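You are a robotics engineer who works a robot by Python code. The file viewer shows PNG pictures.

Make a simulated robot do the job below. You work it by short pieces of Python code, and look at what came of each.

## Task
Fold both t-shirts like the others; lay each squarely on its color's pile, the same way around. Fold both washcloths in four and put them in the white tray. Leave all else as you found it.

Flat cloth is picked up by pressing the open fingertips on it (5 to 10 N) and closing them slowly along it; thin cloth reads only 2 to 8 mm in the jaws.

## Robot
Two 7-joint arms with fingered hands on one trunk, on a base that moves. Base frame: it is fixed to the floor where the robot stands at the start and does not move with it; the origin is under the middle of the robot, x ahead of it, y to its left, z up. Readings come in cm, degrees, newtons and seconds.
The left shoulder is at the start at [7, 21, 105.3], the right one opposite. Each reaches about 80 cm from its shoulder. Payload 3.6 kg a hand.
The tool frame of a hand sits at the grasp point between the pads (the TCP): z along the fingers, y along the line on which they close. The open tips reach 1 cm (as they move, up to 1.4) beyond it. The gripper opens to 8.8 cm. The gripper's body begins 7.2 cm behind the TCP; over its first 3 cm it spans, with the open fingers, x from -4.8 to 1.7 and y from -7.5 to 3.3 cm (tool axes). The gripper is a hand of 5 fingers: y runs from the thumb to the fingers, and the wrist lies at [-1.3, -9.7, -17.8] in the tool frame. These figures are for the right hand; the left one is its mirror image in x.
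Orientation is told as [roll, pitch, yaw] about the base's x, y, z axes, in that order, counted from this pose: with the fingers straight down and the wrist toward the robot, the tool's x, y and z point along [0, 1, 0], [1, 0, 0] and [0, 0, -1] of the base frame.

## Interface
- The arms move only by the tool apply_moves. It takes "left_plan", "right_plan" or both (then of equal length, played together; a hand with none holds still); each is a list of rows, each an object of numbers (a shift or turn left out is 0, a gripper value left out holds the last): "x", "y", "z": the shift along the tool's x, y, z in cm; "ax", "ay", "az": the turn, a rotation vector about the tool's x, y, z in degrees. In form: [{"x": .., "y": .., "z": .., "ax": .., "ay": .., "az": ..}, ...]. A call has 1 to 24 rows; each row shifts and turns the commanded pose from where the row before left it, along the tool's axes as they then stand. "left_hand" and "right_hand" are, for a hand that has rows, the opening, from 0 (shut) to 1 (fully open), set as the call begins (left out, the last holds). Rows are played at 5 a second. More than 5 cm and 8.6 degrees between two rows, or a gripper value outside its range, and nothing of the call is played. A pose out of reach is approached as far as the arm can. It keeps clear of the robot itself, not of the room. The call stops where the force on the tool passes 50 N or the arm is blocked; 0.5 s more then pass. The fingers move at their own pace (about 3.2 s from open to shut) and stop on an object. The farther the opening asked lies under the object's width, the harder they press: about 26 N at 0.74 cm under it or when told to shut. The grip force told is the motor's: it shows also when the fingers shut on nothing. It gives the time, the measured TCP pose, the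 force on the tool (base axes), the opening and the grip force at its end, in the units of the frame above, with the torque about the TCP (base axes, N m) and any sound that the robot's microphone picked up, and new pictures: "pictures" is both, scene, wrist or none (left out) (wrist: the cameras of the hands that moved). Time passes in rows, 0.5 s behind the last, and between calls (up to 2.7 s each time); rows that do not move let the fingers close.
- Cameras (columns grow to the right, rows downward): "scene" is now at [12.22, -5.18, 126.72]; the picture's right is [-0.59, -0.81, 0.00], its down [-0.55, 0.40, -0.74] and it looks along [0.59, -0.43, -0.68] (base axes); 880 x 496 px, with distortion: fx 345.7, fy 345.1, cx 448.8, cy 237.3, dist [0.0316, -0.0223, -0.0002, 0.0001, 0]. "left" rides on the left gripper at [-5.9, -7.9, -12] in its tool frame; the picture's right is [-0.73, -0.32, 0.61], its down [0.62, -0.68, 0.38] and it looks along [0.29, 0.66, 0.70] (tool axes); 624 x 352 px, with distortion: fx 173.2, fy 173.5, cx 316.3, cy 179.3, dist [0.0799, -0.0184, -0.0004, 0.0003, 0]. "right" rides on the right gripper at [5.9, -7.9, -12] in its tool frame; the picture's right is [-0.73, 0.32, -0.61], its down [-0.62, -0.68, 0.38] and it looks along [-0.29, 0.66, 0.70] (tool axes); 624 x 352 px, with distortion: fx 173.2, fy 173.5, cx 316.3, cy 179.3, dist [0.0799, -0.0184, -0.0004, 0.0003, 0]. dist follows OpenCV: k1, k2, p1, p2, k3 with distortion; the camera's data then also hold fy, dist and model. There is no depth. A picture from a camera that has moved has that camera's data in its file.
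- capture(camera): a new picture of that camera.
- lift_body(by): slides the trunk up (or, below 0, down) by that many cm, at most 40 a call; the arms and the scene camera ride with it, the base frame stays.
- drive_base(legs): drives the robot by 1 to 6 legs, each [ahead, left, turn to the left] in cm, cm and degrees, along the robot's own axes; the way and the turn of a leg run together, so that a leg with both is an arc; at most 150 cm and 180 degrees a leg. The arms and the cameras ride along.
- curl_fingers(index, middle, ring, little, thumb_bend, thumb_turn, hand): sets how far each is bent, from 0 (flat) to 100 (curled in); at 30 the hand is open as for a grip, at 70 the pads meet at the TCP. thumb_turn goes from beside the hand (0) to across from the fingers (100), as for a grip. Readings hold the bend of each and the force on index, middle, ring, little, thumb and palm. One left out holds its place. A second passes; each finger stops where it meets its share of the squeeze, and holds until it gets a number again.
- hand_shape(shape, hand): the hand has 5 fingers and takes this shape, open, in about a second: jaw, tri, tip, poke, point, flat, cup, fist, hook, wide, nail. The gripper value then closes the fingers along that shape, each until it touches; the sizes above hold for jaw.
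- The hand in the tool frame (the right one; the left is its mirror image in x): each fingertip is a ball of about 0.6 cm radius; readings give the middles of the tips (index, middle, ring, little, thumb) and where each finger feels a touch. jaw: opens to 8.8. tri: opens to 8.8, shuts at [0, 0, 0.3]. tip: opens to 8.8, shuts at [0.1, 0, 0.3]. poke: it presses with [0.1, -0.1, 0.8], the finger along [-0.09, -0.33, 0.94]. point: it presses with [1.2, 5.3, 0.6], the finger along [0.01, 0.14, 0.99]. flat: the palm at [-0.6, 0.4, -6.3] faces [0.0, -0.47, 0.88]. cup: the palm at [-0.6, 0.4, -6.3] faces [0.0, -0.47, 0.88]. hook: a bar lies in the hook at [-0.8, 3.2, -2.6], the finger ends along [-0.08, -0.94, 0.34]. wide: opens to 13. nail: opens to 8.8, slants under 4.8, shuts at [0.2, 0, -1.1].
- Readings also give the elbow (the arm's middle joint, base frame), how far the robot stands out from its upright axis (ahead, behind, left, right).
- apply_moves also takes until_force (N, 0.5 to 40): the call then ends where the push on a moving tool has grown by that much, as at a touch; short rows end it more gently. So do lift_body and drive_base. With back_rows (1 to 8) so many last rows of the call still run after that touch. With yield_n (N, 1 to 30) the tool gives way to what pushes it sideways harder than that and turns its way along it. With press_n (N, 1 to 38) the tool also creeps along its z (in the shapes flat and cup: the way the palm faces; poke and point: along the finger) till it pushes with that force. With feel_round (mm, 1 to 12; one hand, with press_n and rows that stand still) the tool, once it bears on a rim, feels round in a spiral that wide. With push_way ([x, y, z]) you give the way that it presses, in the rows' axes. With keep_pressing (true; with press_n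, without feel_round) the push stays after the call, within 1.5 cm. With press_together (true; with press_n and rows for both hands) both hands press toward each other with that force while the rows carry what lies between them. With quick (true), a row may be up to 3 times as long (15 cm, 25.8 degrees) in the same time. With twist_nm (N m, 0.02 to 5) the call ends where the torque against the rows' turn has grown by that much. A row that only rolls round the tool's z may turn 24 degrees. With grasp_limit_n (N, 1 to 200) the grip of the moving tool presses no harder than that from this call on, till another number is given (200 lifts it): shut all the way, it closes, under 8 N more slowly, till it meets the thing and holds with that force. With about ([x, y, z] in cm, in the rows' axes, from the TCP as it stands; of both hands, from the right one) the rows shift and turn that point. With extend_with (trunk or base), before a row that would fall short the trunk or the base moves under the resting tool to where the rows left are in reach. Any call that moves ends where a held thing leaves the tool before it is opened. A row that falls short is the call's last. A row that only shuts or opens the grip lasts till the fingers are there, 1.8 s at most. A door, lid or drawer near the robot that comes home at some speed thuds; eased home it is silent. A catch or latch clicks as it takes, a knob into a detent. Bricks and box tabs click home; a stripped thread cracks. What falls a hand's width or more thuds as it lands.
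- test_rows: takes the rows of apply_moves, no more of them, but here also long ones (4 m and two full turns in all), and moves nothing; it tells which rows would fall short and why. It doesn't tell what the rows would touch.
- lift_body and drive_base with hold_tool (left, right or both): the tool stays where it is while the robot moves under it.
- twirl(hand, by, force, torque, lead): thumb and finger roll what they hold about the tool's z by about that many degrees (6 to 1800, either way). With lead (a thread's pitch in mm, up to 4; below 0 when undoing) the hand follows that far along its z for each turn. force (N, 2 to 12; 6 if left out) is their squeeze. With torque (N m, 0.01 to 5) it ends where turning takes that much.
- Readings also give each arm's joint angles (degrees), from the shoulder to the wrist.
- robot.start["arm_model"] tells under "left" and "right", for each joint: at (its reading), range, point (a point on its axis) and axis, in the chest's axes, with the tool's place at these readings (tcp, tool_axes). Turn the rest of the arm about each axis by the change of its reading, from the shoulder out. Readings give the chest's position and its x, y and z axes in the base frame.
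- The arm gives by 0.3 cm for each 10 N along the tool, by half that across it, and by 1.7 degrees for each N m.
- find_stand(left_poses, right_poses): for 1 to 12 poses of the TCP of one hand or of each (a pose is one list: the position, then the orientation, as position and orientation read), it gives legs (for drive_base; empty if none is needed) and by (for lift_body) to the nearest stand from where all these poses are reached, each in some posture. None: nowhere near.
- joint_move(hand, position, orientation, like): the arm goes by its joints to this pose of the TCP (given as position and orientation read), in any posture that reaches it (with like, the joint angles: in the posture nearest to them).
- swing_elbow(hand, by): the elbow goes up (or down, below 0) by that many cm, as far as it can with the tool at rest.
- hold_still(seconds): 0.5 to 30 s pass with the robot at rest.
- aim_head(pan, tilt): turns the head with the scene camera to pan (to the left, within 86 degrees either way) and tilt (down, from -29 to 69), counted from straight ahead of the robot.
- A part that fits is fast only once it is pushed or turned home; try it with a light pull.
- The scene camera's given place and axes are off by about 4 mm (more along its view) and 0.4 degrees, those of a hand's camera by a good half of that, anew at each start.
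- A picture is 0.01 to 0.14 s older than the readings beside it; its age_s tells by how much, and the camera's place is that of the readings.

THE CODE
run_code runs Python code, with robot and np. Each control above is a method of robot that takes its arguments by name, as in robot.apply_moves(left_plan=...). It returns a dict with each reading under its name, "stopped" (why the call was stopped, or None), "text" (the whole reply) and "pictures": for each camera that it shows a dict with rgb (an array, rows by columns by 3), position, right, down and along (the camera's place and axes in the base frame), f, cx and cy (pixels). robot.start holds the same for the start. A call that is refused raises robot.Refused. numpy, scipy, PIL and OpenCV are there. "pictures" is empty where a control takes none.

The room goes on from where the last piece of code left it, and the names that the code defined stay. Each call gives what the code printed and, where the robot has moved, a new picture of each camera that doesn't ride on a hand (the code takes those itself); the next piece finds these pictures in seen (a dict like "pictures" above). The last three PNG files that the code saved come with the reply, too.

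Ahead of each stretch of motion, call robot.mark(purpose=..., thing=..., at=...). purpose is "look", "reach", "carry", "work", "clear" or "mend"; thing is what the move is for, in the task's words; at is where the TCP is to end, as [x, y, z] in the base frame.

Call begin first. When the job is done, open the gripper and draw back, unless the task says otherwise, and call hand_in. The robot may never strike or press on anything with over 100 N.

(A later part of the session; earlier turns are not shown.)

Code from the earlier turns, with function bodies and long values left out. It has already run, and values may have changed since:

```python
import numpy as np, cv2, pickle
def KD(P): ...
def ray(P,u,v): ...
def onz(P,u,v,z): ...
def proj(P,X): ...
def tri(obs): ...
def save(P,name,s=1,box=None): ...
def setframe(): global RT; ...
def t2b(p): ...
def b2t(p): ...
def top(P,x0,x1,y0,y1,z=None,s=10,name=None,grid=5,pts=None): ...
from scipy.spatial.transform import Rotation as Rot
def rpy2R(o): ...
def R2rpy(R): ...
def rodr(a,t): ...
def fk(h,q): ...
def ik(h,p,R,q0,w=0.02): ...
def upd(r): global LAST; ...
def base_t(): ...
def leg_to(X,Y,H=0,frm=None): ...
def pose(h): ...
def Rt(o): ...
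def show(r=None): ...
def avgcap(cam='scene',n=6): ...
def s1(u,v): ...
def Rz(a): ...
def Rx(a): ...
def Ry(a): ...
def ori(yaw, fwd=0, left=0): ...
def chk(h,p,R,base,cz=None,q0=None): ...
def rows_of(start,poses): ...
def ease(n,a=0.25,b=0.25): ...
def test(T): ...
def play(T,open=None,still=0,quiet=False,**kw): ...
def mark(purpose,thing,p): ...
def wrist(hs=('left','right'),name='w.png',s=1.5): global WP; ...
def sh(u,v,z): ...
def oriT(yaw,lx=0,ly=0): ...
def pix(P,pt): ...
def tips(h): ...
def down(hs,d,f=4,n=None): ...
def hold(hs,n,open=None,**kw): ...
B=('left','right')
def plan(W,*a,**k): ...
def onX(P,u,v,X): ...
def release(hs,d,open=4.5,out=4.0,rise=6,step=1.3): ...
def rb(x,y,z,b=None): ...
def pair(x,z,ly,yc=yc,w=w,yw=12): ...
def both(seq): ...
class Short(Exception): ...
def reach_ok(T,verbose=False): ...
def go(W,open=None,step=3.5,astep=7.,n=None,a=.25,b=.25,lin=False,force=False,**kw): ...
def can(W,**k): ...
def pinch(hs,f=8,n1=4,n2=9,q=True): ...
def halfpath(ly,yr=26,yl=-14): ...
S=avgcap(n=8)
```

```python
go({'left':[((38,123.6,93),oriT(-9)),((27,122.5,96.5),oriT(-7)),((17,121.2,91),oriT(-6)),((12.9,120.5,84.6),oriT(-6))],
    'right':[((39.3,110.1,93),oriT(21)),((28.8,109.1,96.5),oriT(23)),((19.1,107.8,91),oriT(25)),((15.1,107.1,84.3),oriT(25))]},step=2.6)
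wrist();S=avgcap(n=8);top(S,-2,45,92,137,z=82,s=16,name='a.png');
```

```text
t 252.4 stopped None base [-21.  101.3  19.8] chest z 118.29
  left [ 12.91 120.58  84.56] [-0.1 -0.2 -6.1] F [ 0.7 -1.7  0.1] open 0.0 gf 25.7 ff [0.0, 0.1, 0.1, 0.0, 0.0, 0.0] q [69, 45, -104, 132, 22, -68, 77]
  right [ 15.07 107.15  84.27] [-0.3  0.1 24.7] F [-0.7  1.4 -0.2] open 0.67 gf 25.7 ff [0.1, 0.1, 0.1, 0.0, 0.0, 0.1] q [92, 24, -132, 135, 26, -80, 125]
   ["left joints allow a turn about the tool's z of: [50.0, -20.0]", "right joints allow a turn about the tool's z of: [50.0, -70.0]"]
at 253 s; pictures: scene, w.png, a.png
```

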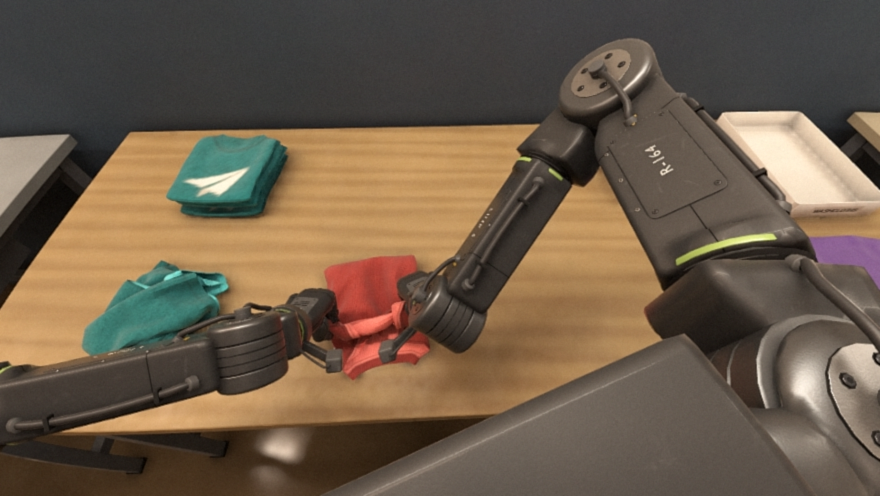

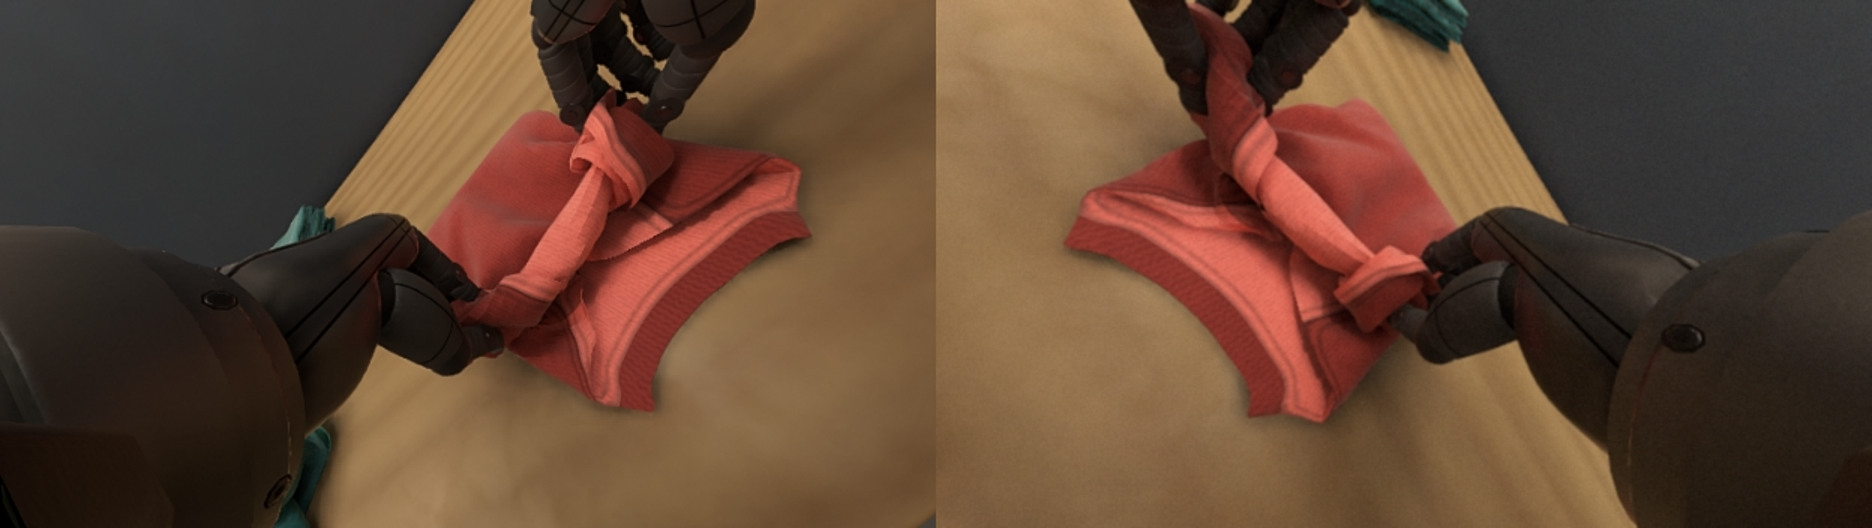

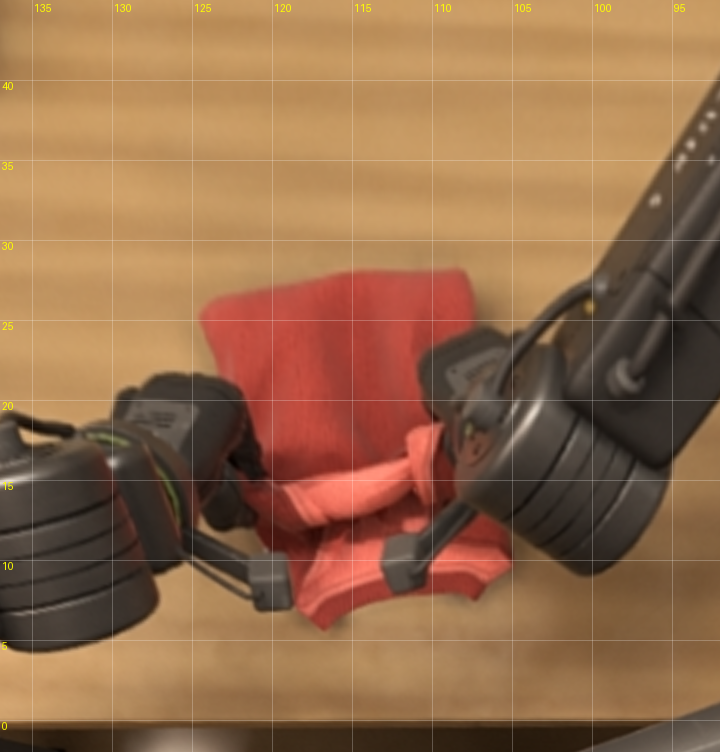

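```python
mark("clear","red t-shirt",(10,113,89))
release(B,(-0.99,-0.15),open=4.5,out=5,rise=4.5,step=1.3);show()
wrist();S=avgcap(n=8);top(WP['left'],-2,35,97,130,z=82,s=20,name='a.png');top(WP['right'],-2,35,97,130,z=82,s=20,name='b.png');
```

```text
8 rows: left hand would fall short: row 7, 8 (row 7: joint 4 at its end (1 is at the shoulder); short by 1.1 cm and 0.0 degrees; the last pose is in reach with the trunk moved by 5.0 cm; with extend_with the robot looks for a place from which the rows are in reach)
Traceback (most recent call last):
  File "code68", line 3, in <module>
    release(B,(-0.99,-0.15),open=4.5,out=5,rise=4.5,step=1.3);show()
    ~~~~~~~^^^^^^^^^^^^^^^^^^^^^^^^^^^^^^^^^^^^^^^^^^^^^^^^^^
  File "code35", line 8, in release
    return go(W,open=open,step=step,a=.5,b=0.1,quiet=True)
  File "code53", line 12, in go
    if not reach_ok(T) and not force: raise Short('not played')
                                      ^^^^^^^^^^^^^^^^^^^^^^^^^
Short: not played
at 253 s; pictures: scene
```

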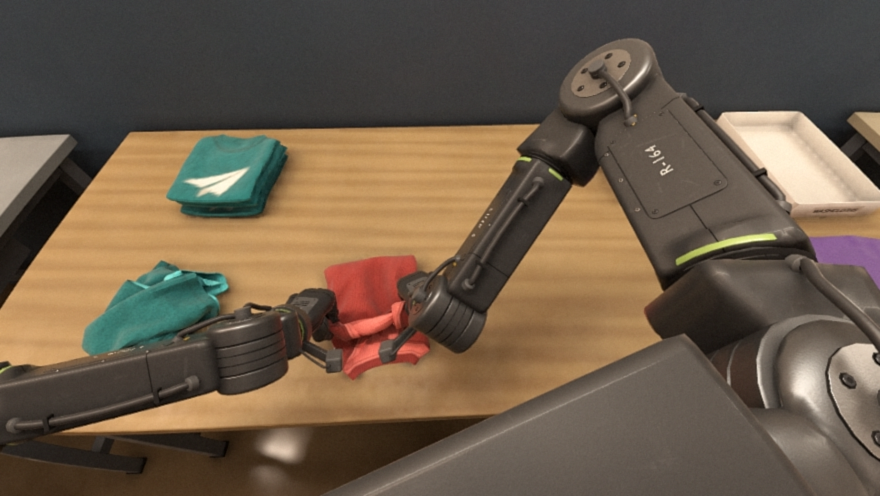

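```python
def release2(hs,d,tilt,open=4.5,out=4.0,rise=5,step=1.3,back=0):
    d=np.array([d[0],d[1],0.]);d/=np.linalg.norm(d);ax=np.cross(d,[0,0,1.])
    W={}
    for h in hs:
        p,R=pose(h);f=lambda k:Rot.from_rotvec(ax*np.radians(tilt*k)).as_matrix()@R
        W[h]=[(p+d*0.2*out+[0,0,.05],f(.2)),(p+d*0.7*out+[0,0,.6],f(.7)),(p+d*out+[0,0,2.2],f(1)),(p+d*(out-back)+[0,0,rise],f(1))]
    return go(W,open=open,step=step,a=.5,b=0.1,quiet=True)
release2(B,(-0.99,-0.15),12,out=5.5,rise=4.5,back=1.5);show()
wrist();S=avgcap(n=8);top(WP['left'],-2,35,97,130,z=82,s=20,name='a.png');top(WP['right'],-2,35,97,130,z=82,s=20,name='b.png');
```

```text
t 258.8 stopped None base [-21.  101.3  19.8] chest z 118.26
  left [  9.01 119.93  89.06] [-3.3 11.6 -6.3] F [0.2 0.2 0.2] open 4.52 gf 0.1 ff [0.0, 0.0, 0.1, 0.0, 0.0, 0.0] q [80, 46, -103, 138, 46, -71, 76]
  right [ 11.18 106.43  88.78] [ 3.1 11.5 25. ] F [-0.3 -0.5 -0.9] open 4.52 gf 0.0 ff [0.0, 0.1, 0.0, 0.0, 0.1, 0.0] q [102, 26, -127, 142, 45, -72, 124]
   ["left joints allow a turn about the tool's z of: [210.0, -130.0]", "right joints allow a turn about the tool's z of: [110.0, -60.0]"]
at 259 s; pictures: scene, w.png, a.png, b.png
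```

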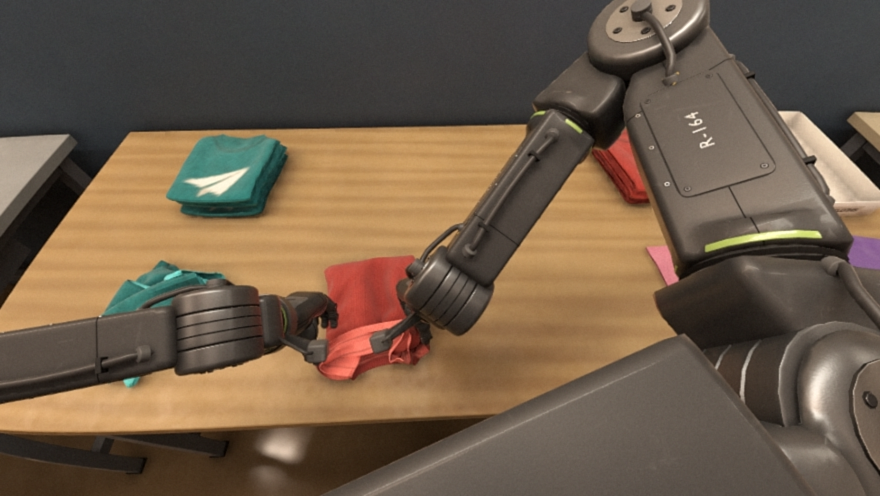

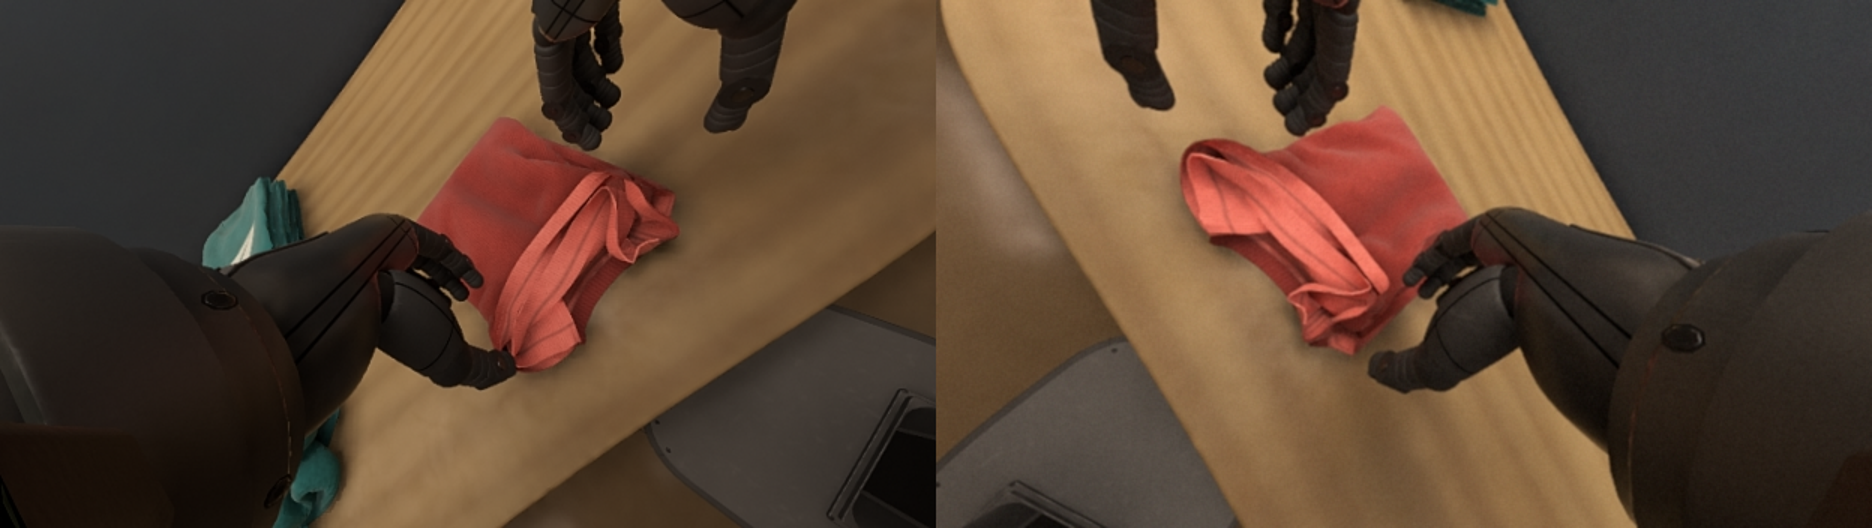

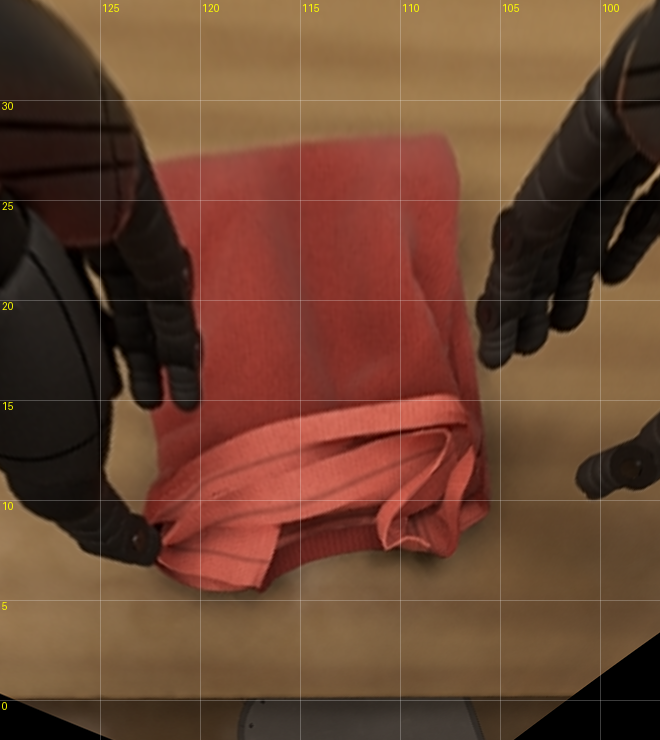

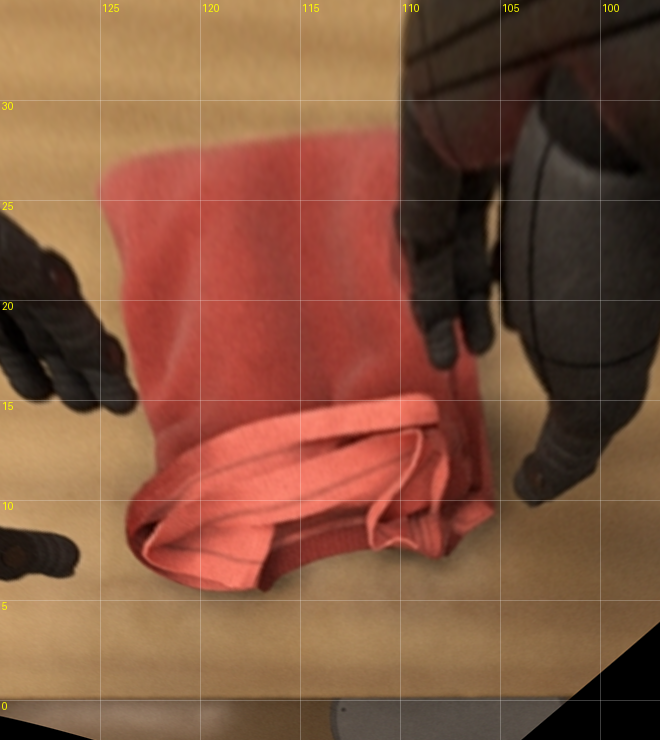

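```python
mark("reach","folded red t-shirt, collar end",(11,114,81.6))
go({'left':[((10.2,119.7,87),oriT(-8,0,-3)),((10.3,119.6,85.5),oriT(-9)),(10.3,119.6,82.6)],'right':[((12,107.6,87),oriT(24,0,-3)),((12.1,107.9,85.5),oriT(24)),(12.1,107.9,82.6)]},n=9,open=7.6,quiet=True)
pinch(B,f=10,n1=6,n2=12,q=False);wrist()
```

```text
t 262.9 stopped None base [-21.  101.3  19.8] chest z 118.13
  left [ 10.35 119.62  81.92] [ 0.1 -0.5 -9.2] F [ 1.  -0.7  6.9] open 7.63 gf 6.7 ff [0.1, 0.0, 0.0, 0.1, 0.0, 0.0] q [67, 45, -110, 133, 14, -66, 80]
  right [ 12.07 107.92  81.56] [ 0.1 -0.5 24.2] F [ 0.2 -1.   7.3] open 7.63 gf 0.1 ff [0.1, 0.0, 0.1, 0.0, 0.0, 0.0] q [93, 12, -139, 134, 25, -82, 139]
   ["left joints allow a turn about the tool's z of: [60.0, -20.0]", "right joints allow a turn about the tool's z of: [30.0, -80.0]"]
t 269.5 stopped None base [-21.  101.3  19.8] chest z 118.13
  left [ 10.29 119.71  81.58] [ 0.1 -0.3 -9.1] F [0.4 1.9 9.8] open 0.85 gf 26.2 ff [0.0, 0.1, 0.1, 0.0, 0.1, 0.0] q [66, 45, -110, 133, 14, -66, 80]
  right [ 12.13 108.02  81.62] [ 0.2 -0.7 24.3] F [1.2 1.1 9.4] open 1.71 gf 25.7 ff [0.0, 0.1, 0.0, 0.0, 0.0, 0.0] q [93, 12, -139, 134, 25, -82, 139]
   ["left joints allow a turn about the tool's z of: [60.0, -20.0]", "right joints allow a turn about the tool's z of: [30.0, -80.0]"]
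   left tips [[-0.52, 1.29, 0.44], [0.93, 1.07, 0.38], [2.29, 0.51, 0.03], [3.56, 0.58, -1.01], [-0.25, 0.18, -0.28]]
   right tips [[0.54, 3.11, 0.28], [-0.97, 3.17, 0.33], [-2.27, 2.04, 0.03], [-3.53, 2.73, -1.13], [0.11, 1.65, -0.35]]
at 270 s; pictures: scene, w.png
```

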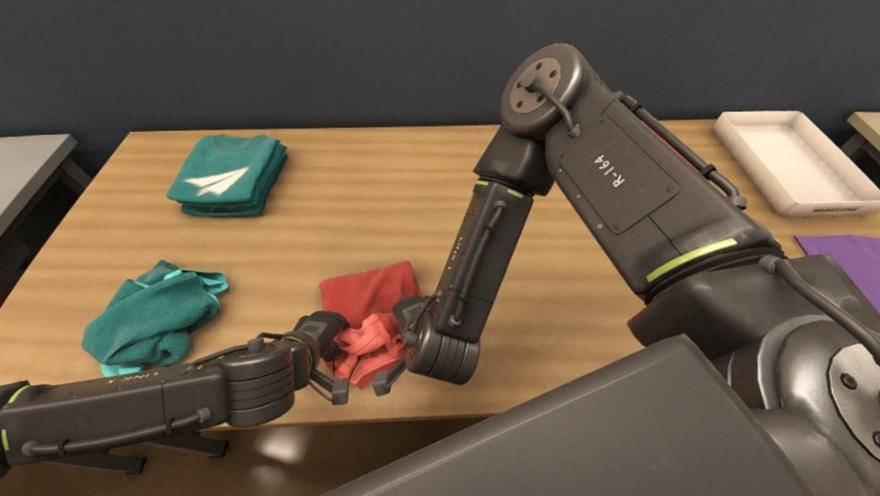

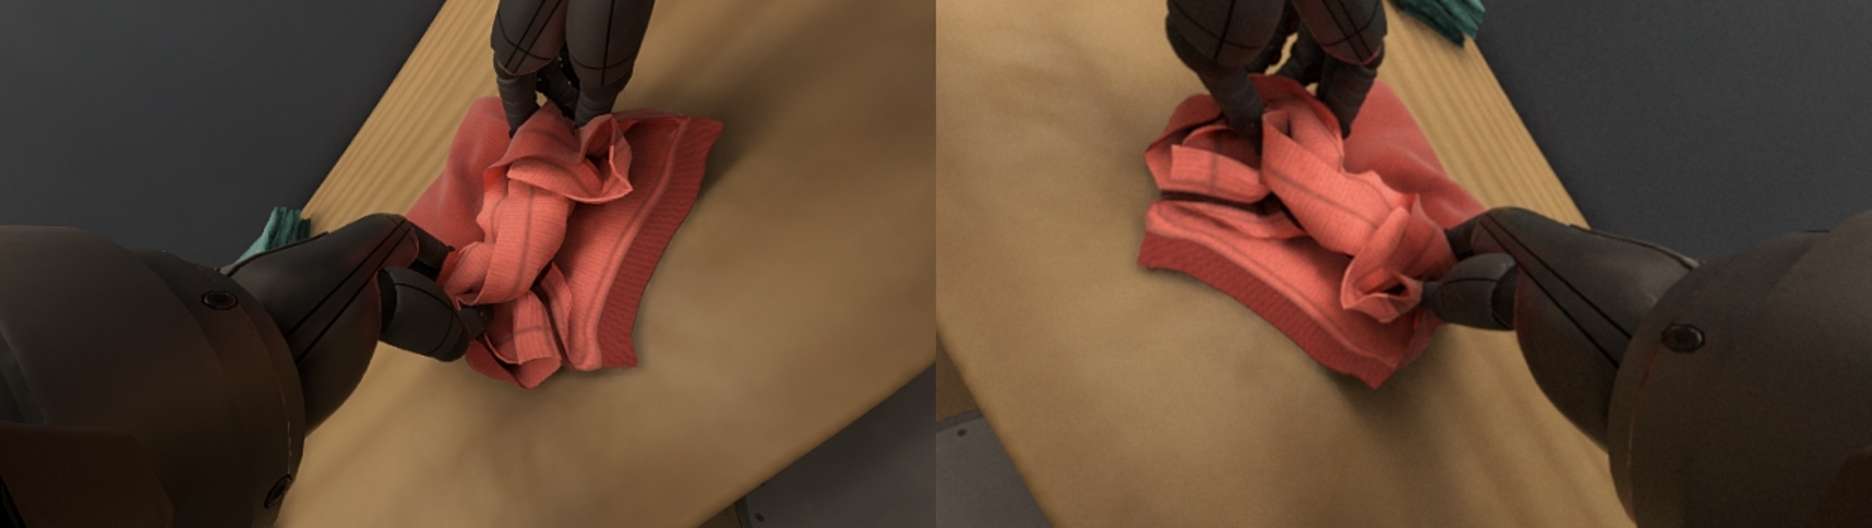

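```python
mark("carry","folded red t-shirt",(14,114,87))
go({h:[pose(h)[0]+[2,0.3,4.5]] for h in B},step=1.5);wrist();S=avgcap();save(S,'s.png',5,(280,240,480,420))
```

```text
t 270.9 stopped None base [-21.  101.3  19.8] chest z 118.23
  left [ 12.29 119.95  85.7 ] [ 0.1  0.1 -9.1] F [ 0.1 -0.   0.1] open 0.68 gf 25.7 ff [0.0, 0.0, 0.1, 0.0, 0.0, 0.1] q [72, 45, -106, 135, 24, -67, 76]
  right [ 14.1  108.2   85.78] [ 0.1  0.2 24.3] F [ 0.3  0.3 -0.9] open 1.66 gf 26.2 ff [0.0, 0.1, 0.0, 0.0, 0.1, 0.0] q [101, 16, -135, 137, 32, -77, 135]
   ["left joints allow a turn about the tool's z of: [50.0, -20.0]", "right joints allow a turn about the tool's z of: [50.0, -70.0]"]
at 271 s; pictures: scene, w.png, s.png
```

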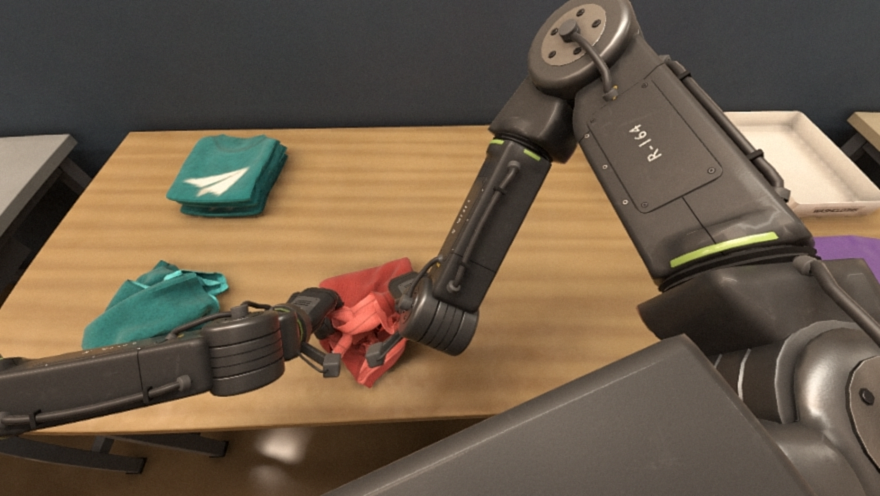

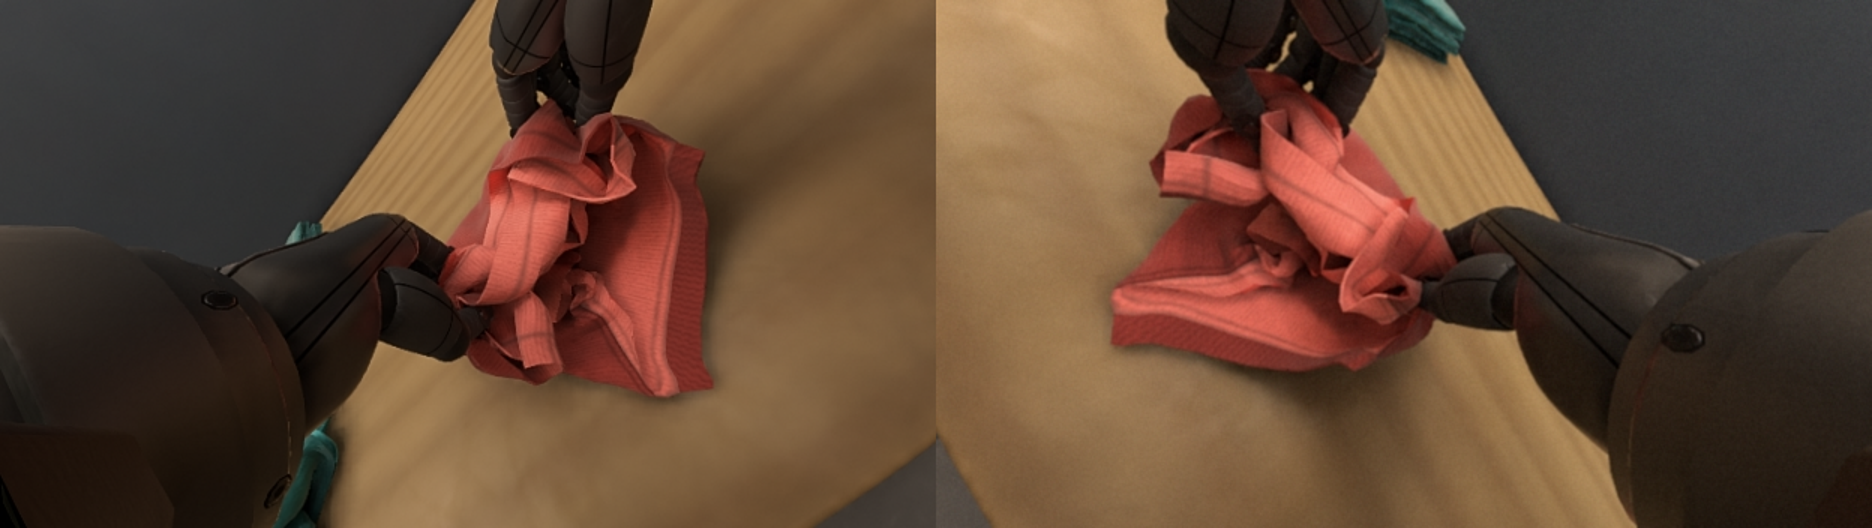

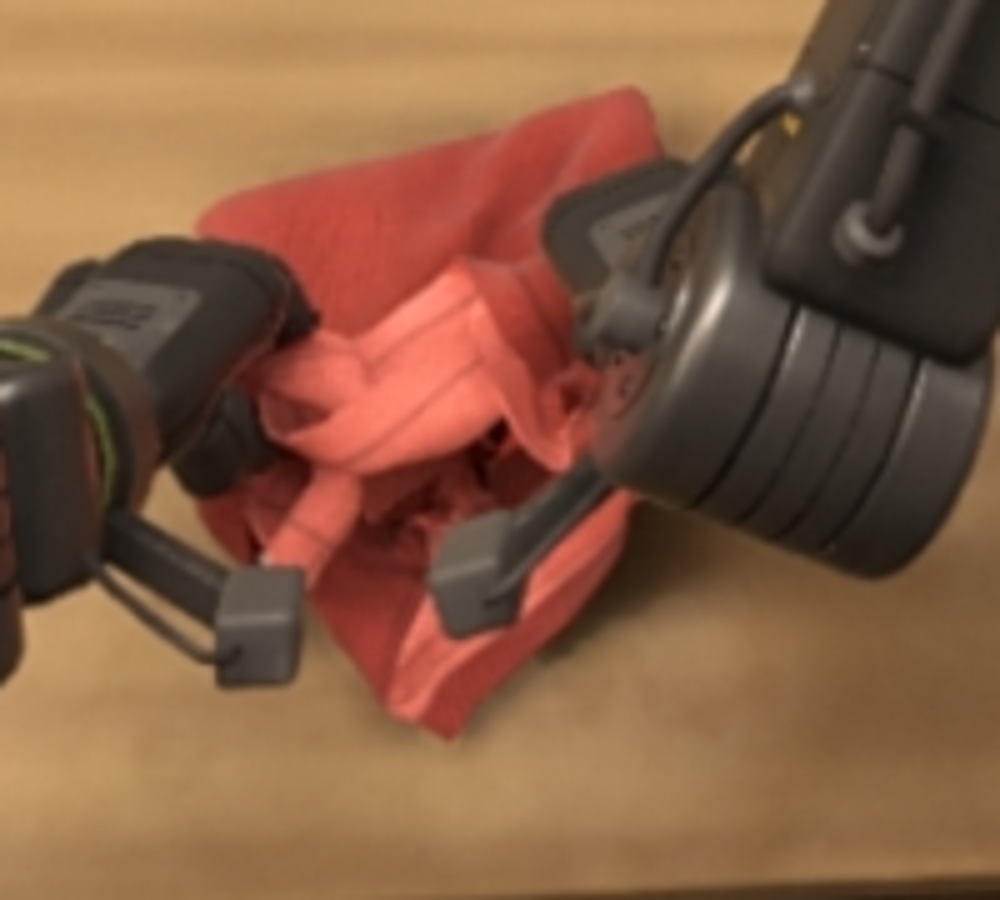

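```python
mark("mend","folded red t-shirt, set collar end down again",(10,114,82.6))
go({'left':[(10.3,119.8,83.2)],'right':[(12.0,107.8,82.4)]},step=1.5,quiet=True)
release2(B,(-0.99,-0.15),12,open=6.0,out=4.0,rise=6,back=2.5,step=1.1)
mark("reach","folded red t-shirt, folded edge",(24,116,82))
go({'left':[((21.5,122,89),oriT(-4))],'right':[((24.5,109,89),oriT(25))]},open=7.0)
wrist();S=avgcap(n=8);top(WP['left'],-2,35,97,130,z=82,s=20,name='a.png');top(S,-2,35,97,130,z=82,s=20,name='b.png');
```

```text
t 276.6 stopped None base [-21.  101.3  19.8] chest z 118.16
  left [ 21.43 121.97  88.98] [ 0.3  0.2 -3.9] F [-0.6  0.1  0.1] open 6.77 gf 0.0 ff [0.1, 0.0, 0.1, 0.0, 0.0, 0.0] q [79, 39, -100, 120, 39, -64, 70]
  right [ 24.57 108.94  88.92] [ 0.1  0.4 24.9] F [ 0.1  0.  -0.5] open 7.09 gf 0.1 ff [0.1, 0.0, 0.0, 0.0, 0.0, 0.0] q [102, 31, -127, 125, 39, -64, 108]
   ["left joints allow a turn about the tool's z of: [150.0, -130.0]", "right joints allow a turn about the tool's z of: [110.0, -50.0]"]
at 277 s; pictures: scene, w.png, a.png, b.png
```

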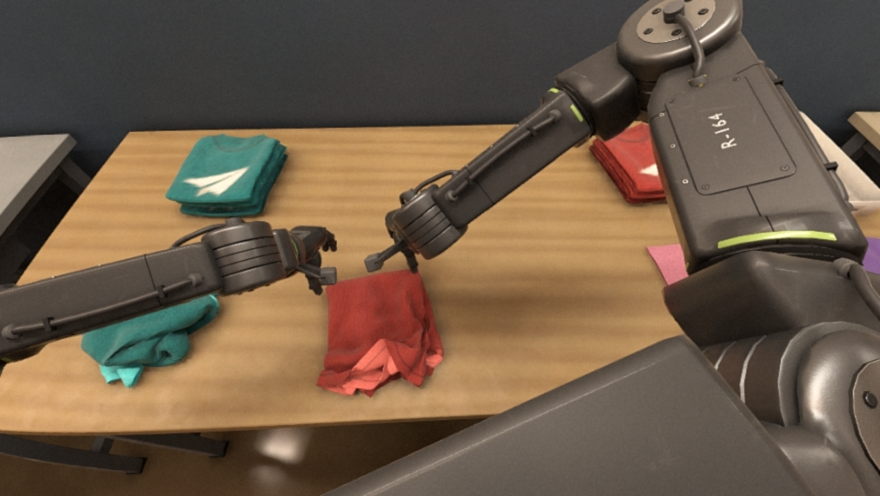

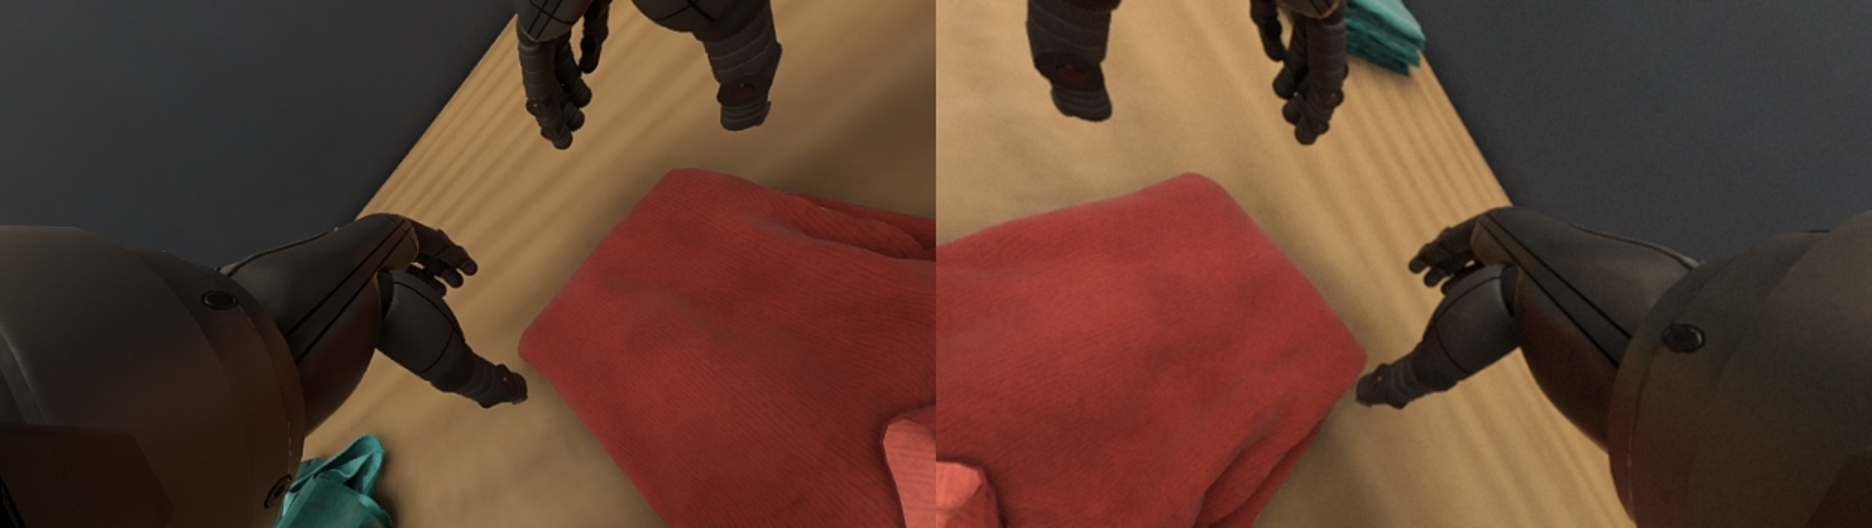

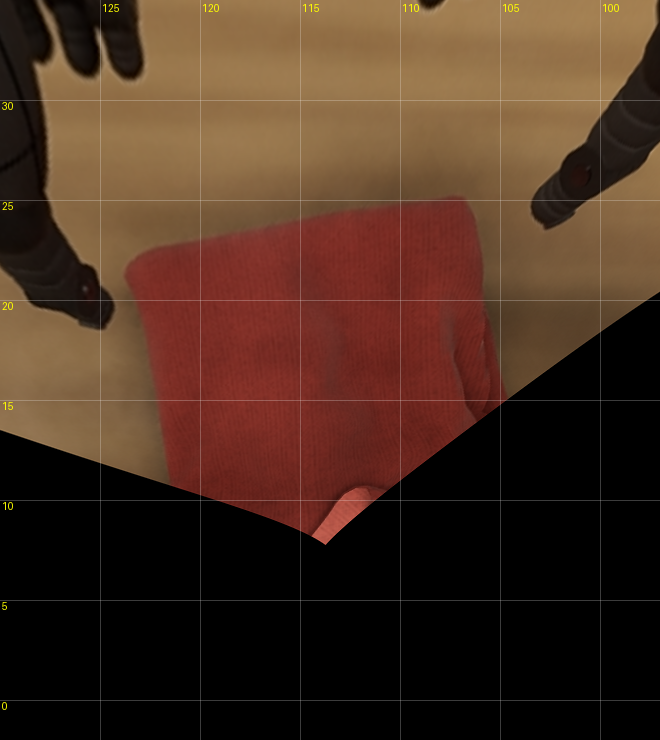

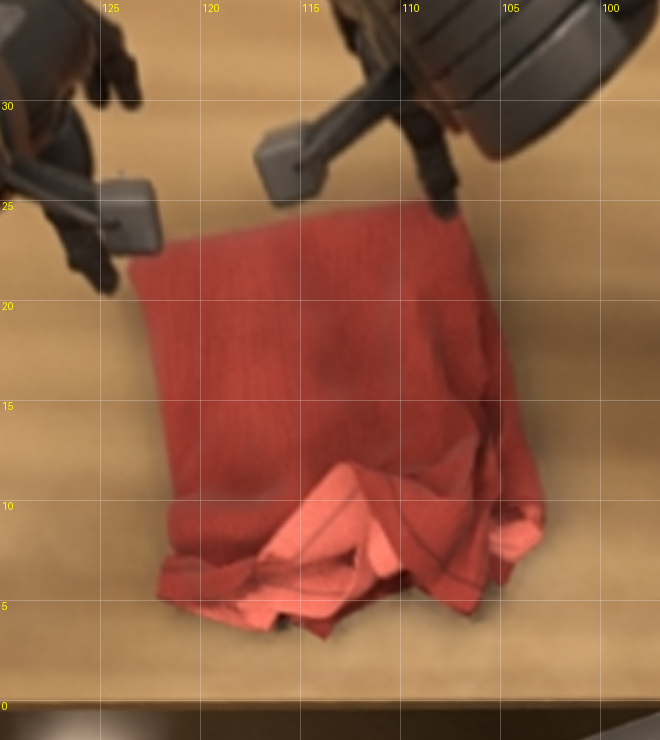

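```python
go({'left':[((21.3,120.7,86),oriT(-4,0,-3)),(21.3,120.7,82.4)],'right':[((23.5,108.9,86),oriT(25,0,-3)),(23.5,108.9,82.4)]},step=2,open=5.8,quiet=True)
pinch(B,f=9,n1=6,n2=10);wrist()
```

```text
t 284.8 stopped None base [-21.  101.3  19.8] chest z 118.4
  left [ 21.19 120.58  81.28] [ 0.1  2.9 -4. ] F [-1.8 -1.1  8.9] open 0.0 gf 25.6 ff [0.1, 0.0, 0.0, 0.0, 0.1, 0.0] q [71, 34, -104, 110, 32, -59, 73]
  right [ 23.29 108.91  81.35] [ 0.2  2.8 25.2] F [-1.9  0.3  9.2] open 0.0 gf 26.0 ff [0.0, 0.1, 0.0, 0.1, 0.1, 0.0] q [88, 30, -126, 117, 30, -63, 108]
   ["left joints allow a turn about the tool's z of: [40.0, -70.0]", "right joints allow a turn about the tool's z of: [70.0, -60.0]"]
   left tips [[-0.48, -0.16, 0.16], [0.93, -0.09, 0.32], [2.32, -0.05, 0.13], [3.59, 0.13, -0.95], [0.13, -1.82, 0.16]]
   right tips [[0.52, -0.24, 0.14], [-0.88, -0.26, 0.29], [-2.33, -0.2, -0.07], [-3.54, 0.0, -1.01], [0.07, -1.89, 0.19]]
at 285 s; pictures: scene, w.png
```

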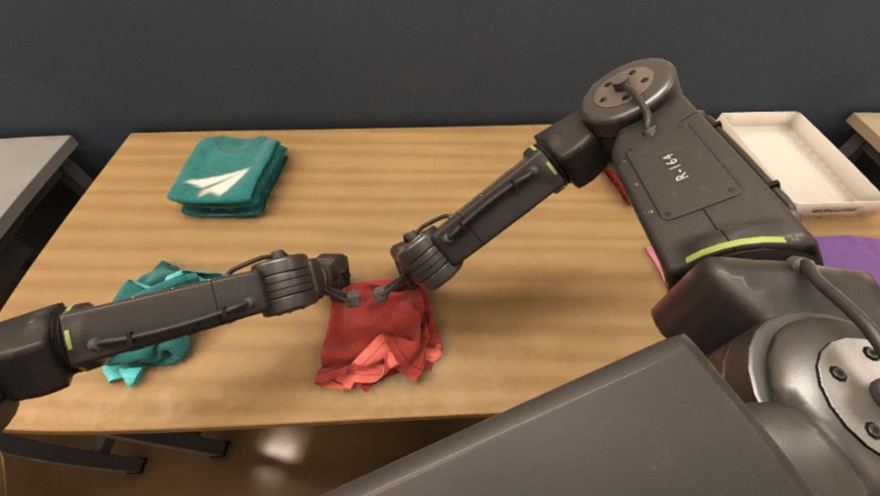

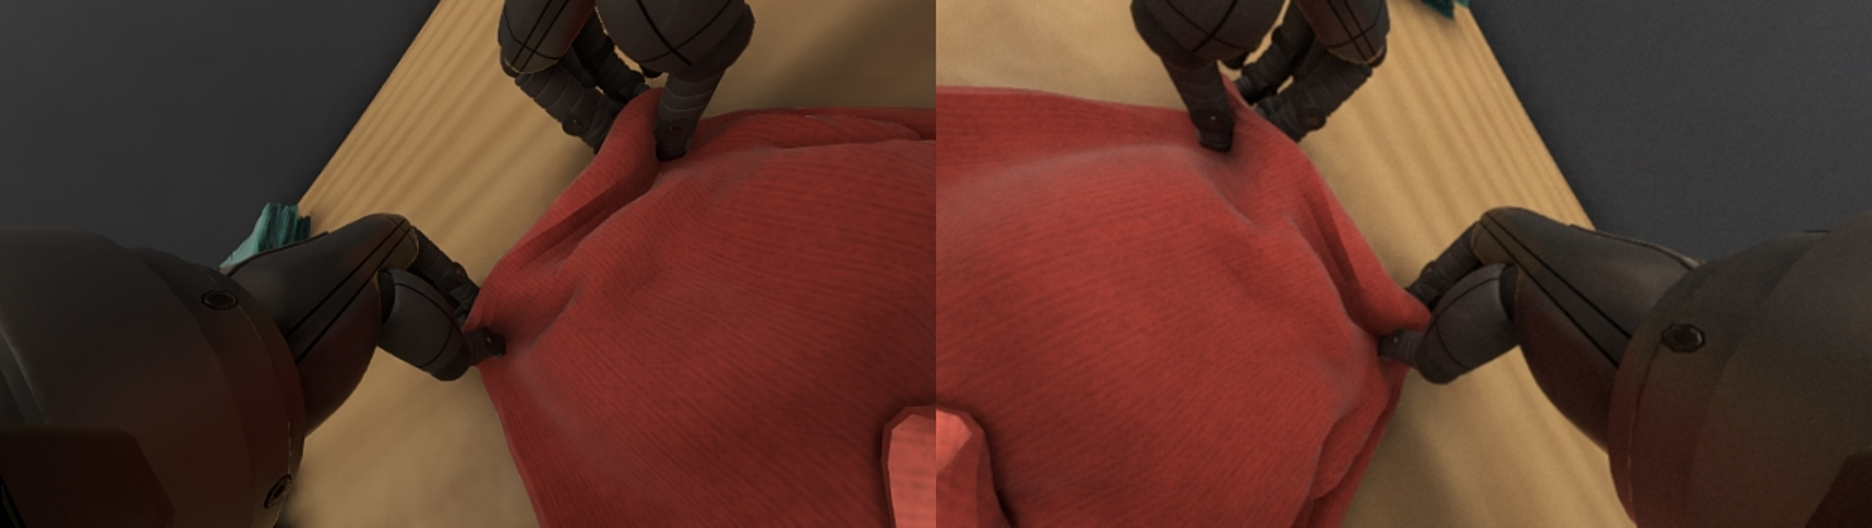

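```python
mark("carry","folded red t-shirt to the red pile",(44,53.3,87))
H=base_t()[2];w=6.05
W=both([((pose('left')[0]+[-1,0,6],oriT(-3,0,0)),(pose('right')[0]+[-1,0,6],oriT(25,0,0))),pair(46,100,3,yc=-1.5,w=w,yw=14.5),pair(52,109,12,yc=0,w=w,yw=14.5)])
go(W,step=2.6,astep=5);wrist();S=avgcap();save(S,'s.png',4,(200,40,480,320))
```

```text
t 288.3 stopped None base [-21.  101.3  19.8] chest z 118.18
  left [ 25.96 124.75 108.66] [ -0.2 -11.8   5.1] F [-0.5 -0.7 -0.4] open 0.0 gf 25.9 ff [0.0, 0.0, 0.0, 0.0, 0.1, 0.0] q [110, 41, -100, 121, 57, -67, 76]
  right [ 30.12 113.27 108.66] [ -0.1 -12.2  34.1] F [ 0.3  1.4 -0.6] open 0.0 gf 26.0 ff [0.0, 0.0, 0.1, 0.0, 0.0, 0.0] q [120, 37, -112, 120, 58, -60, 83]
   ["left joints allow a turn about the tool's z of: [130.0, -110.0]", "right joints allow a turn about the tool's z of: [110.0, -130.0]"]
at 289 s; pictures: scene, w.png, s.png
```

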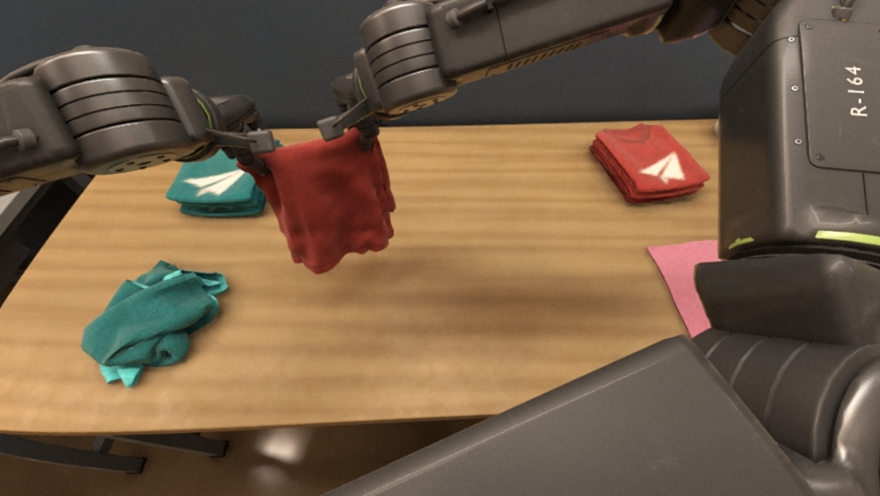

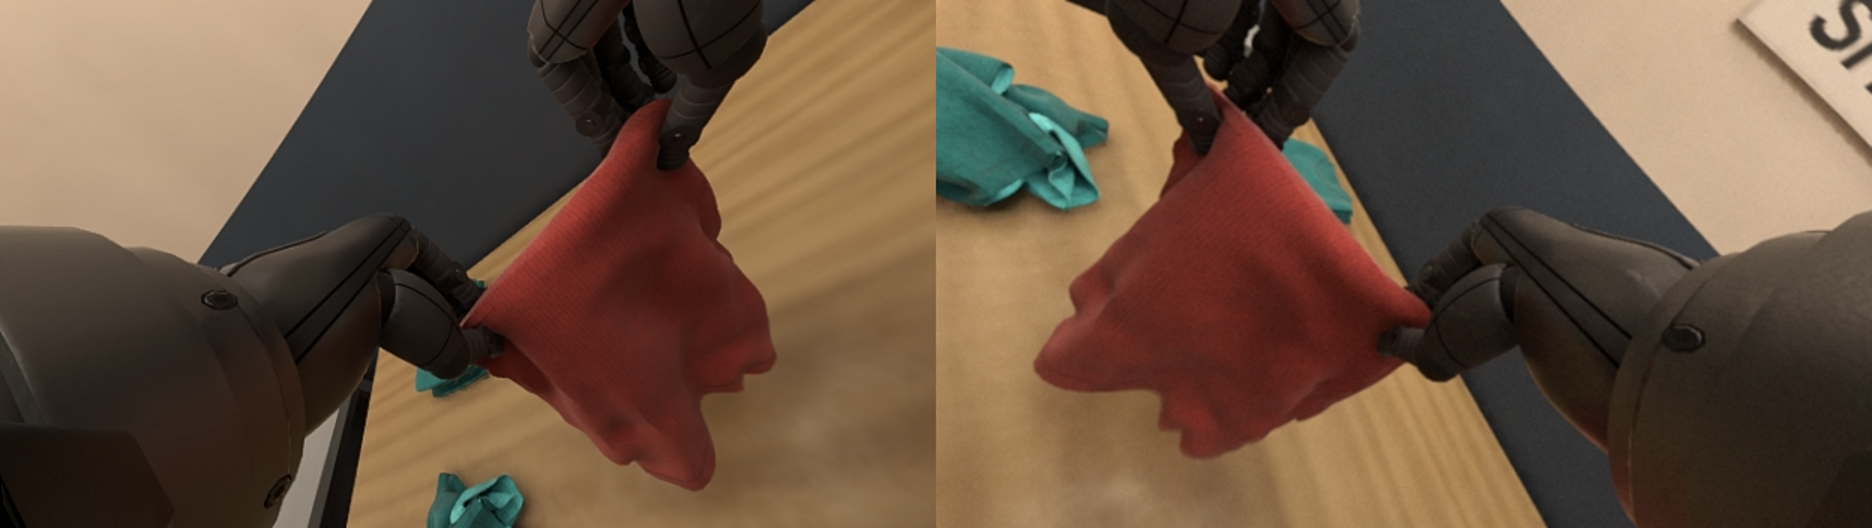

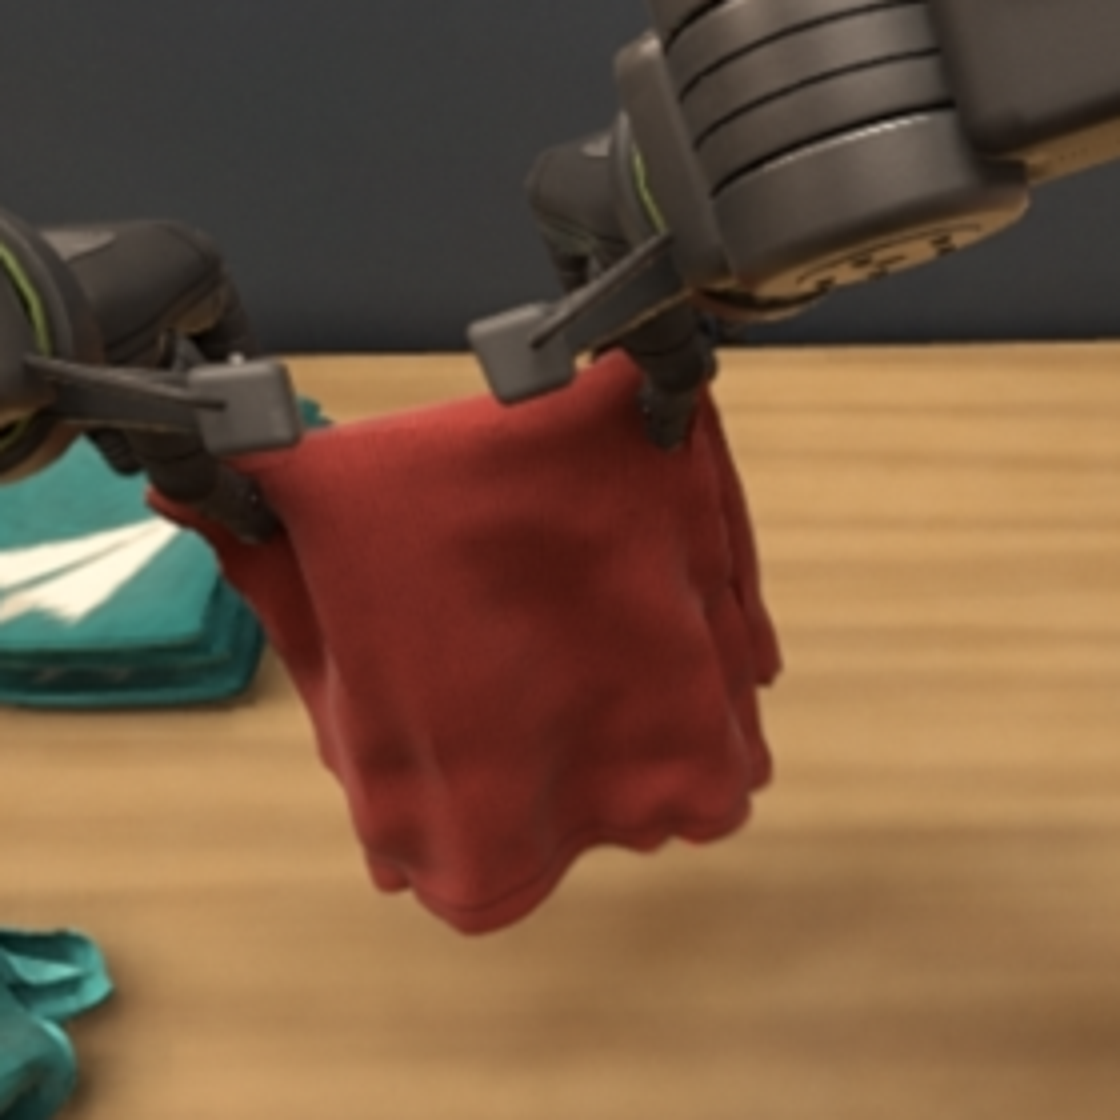

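```python
def torb(p):
    b=base_t();q=Rz(b[2]).T@(np.array(p)-[b[0],b[1],0]);return q
print(torb(b2t(tri([(S,317.5,273),(WP['left'],465,325.5)]))).round(1),torb(b2t(tri([(WP['right'],68,250),(WP['left'],465,325.5)]))).round(1))
print(torb(b2t(tri([(S,200+735/4,40+838/4),(WP['left'],772/1.5,370/1.5)]))).round(1),torb(pose('left')[0]).round(1))
upd(robot.drive_base(legs=[leg_to(-19.5,42.3,10)]));show()
upd(robot.aim_head(pan=0,tilt=44));wrist()
```

```text
[44.5  5.7 91.6] [44.4  5.8 90.8]
[46.8 -4.7 88.5] [ 52.1   6.2 108.7]
t 294.2 stopped None base [-20.3  42.3  10. ] chest z 118.18
  left [ 30.34  57.55 108.6 ] [ -0.2 -11.8  -4.7] F [-0.6 -1.   0. ] open 0.0 gf 25.3 ff [0.1, 0.1, 0.1, 0.0, 0.0, 0.0] q [110, 41, -100, 121, 57, -66, 76]
  right [ 32.43  45.52 108.6 ] [ -0.2 -12.2  24.3] F [ 0.4  1.6 -0.8] open 0.0 gf 26.0 ff [0.0, 0.1, 0.0, 0.1, 0.0, 0.1] q [120, 37, -112, 120, 58, -60, 83]
at 296 s; pictures: scene, w.png
```

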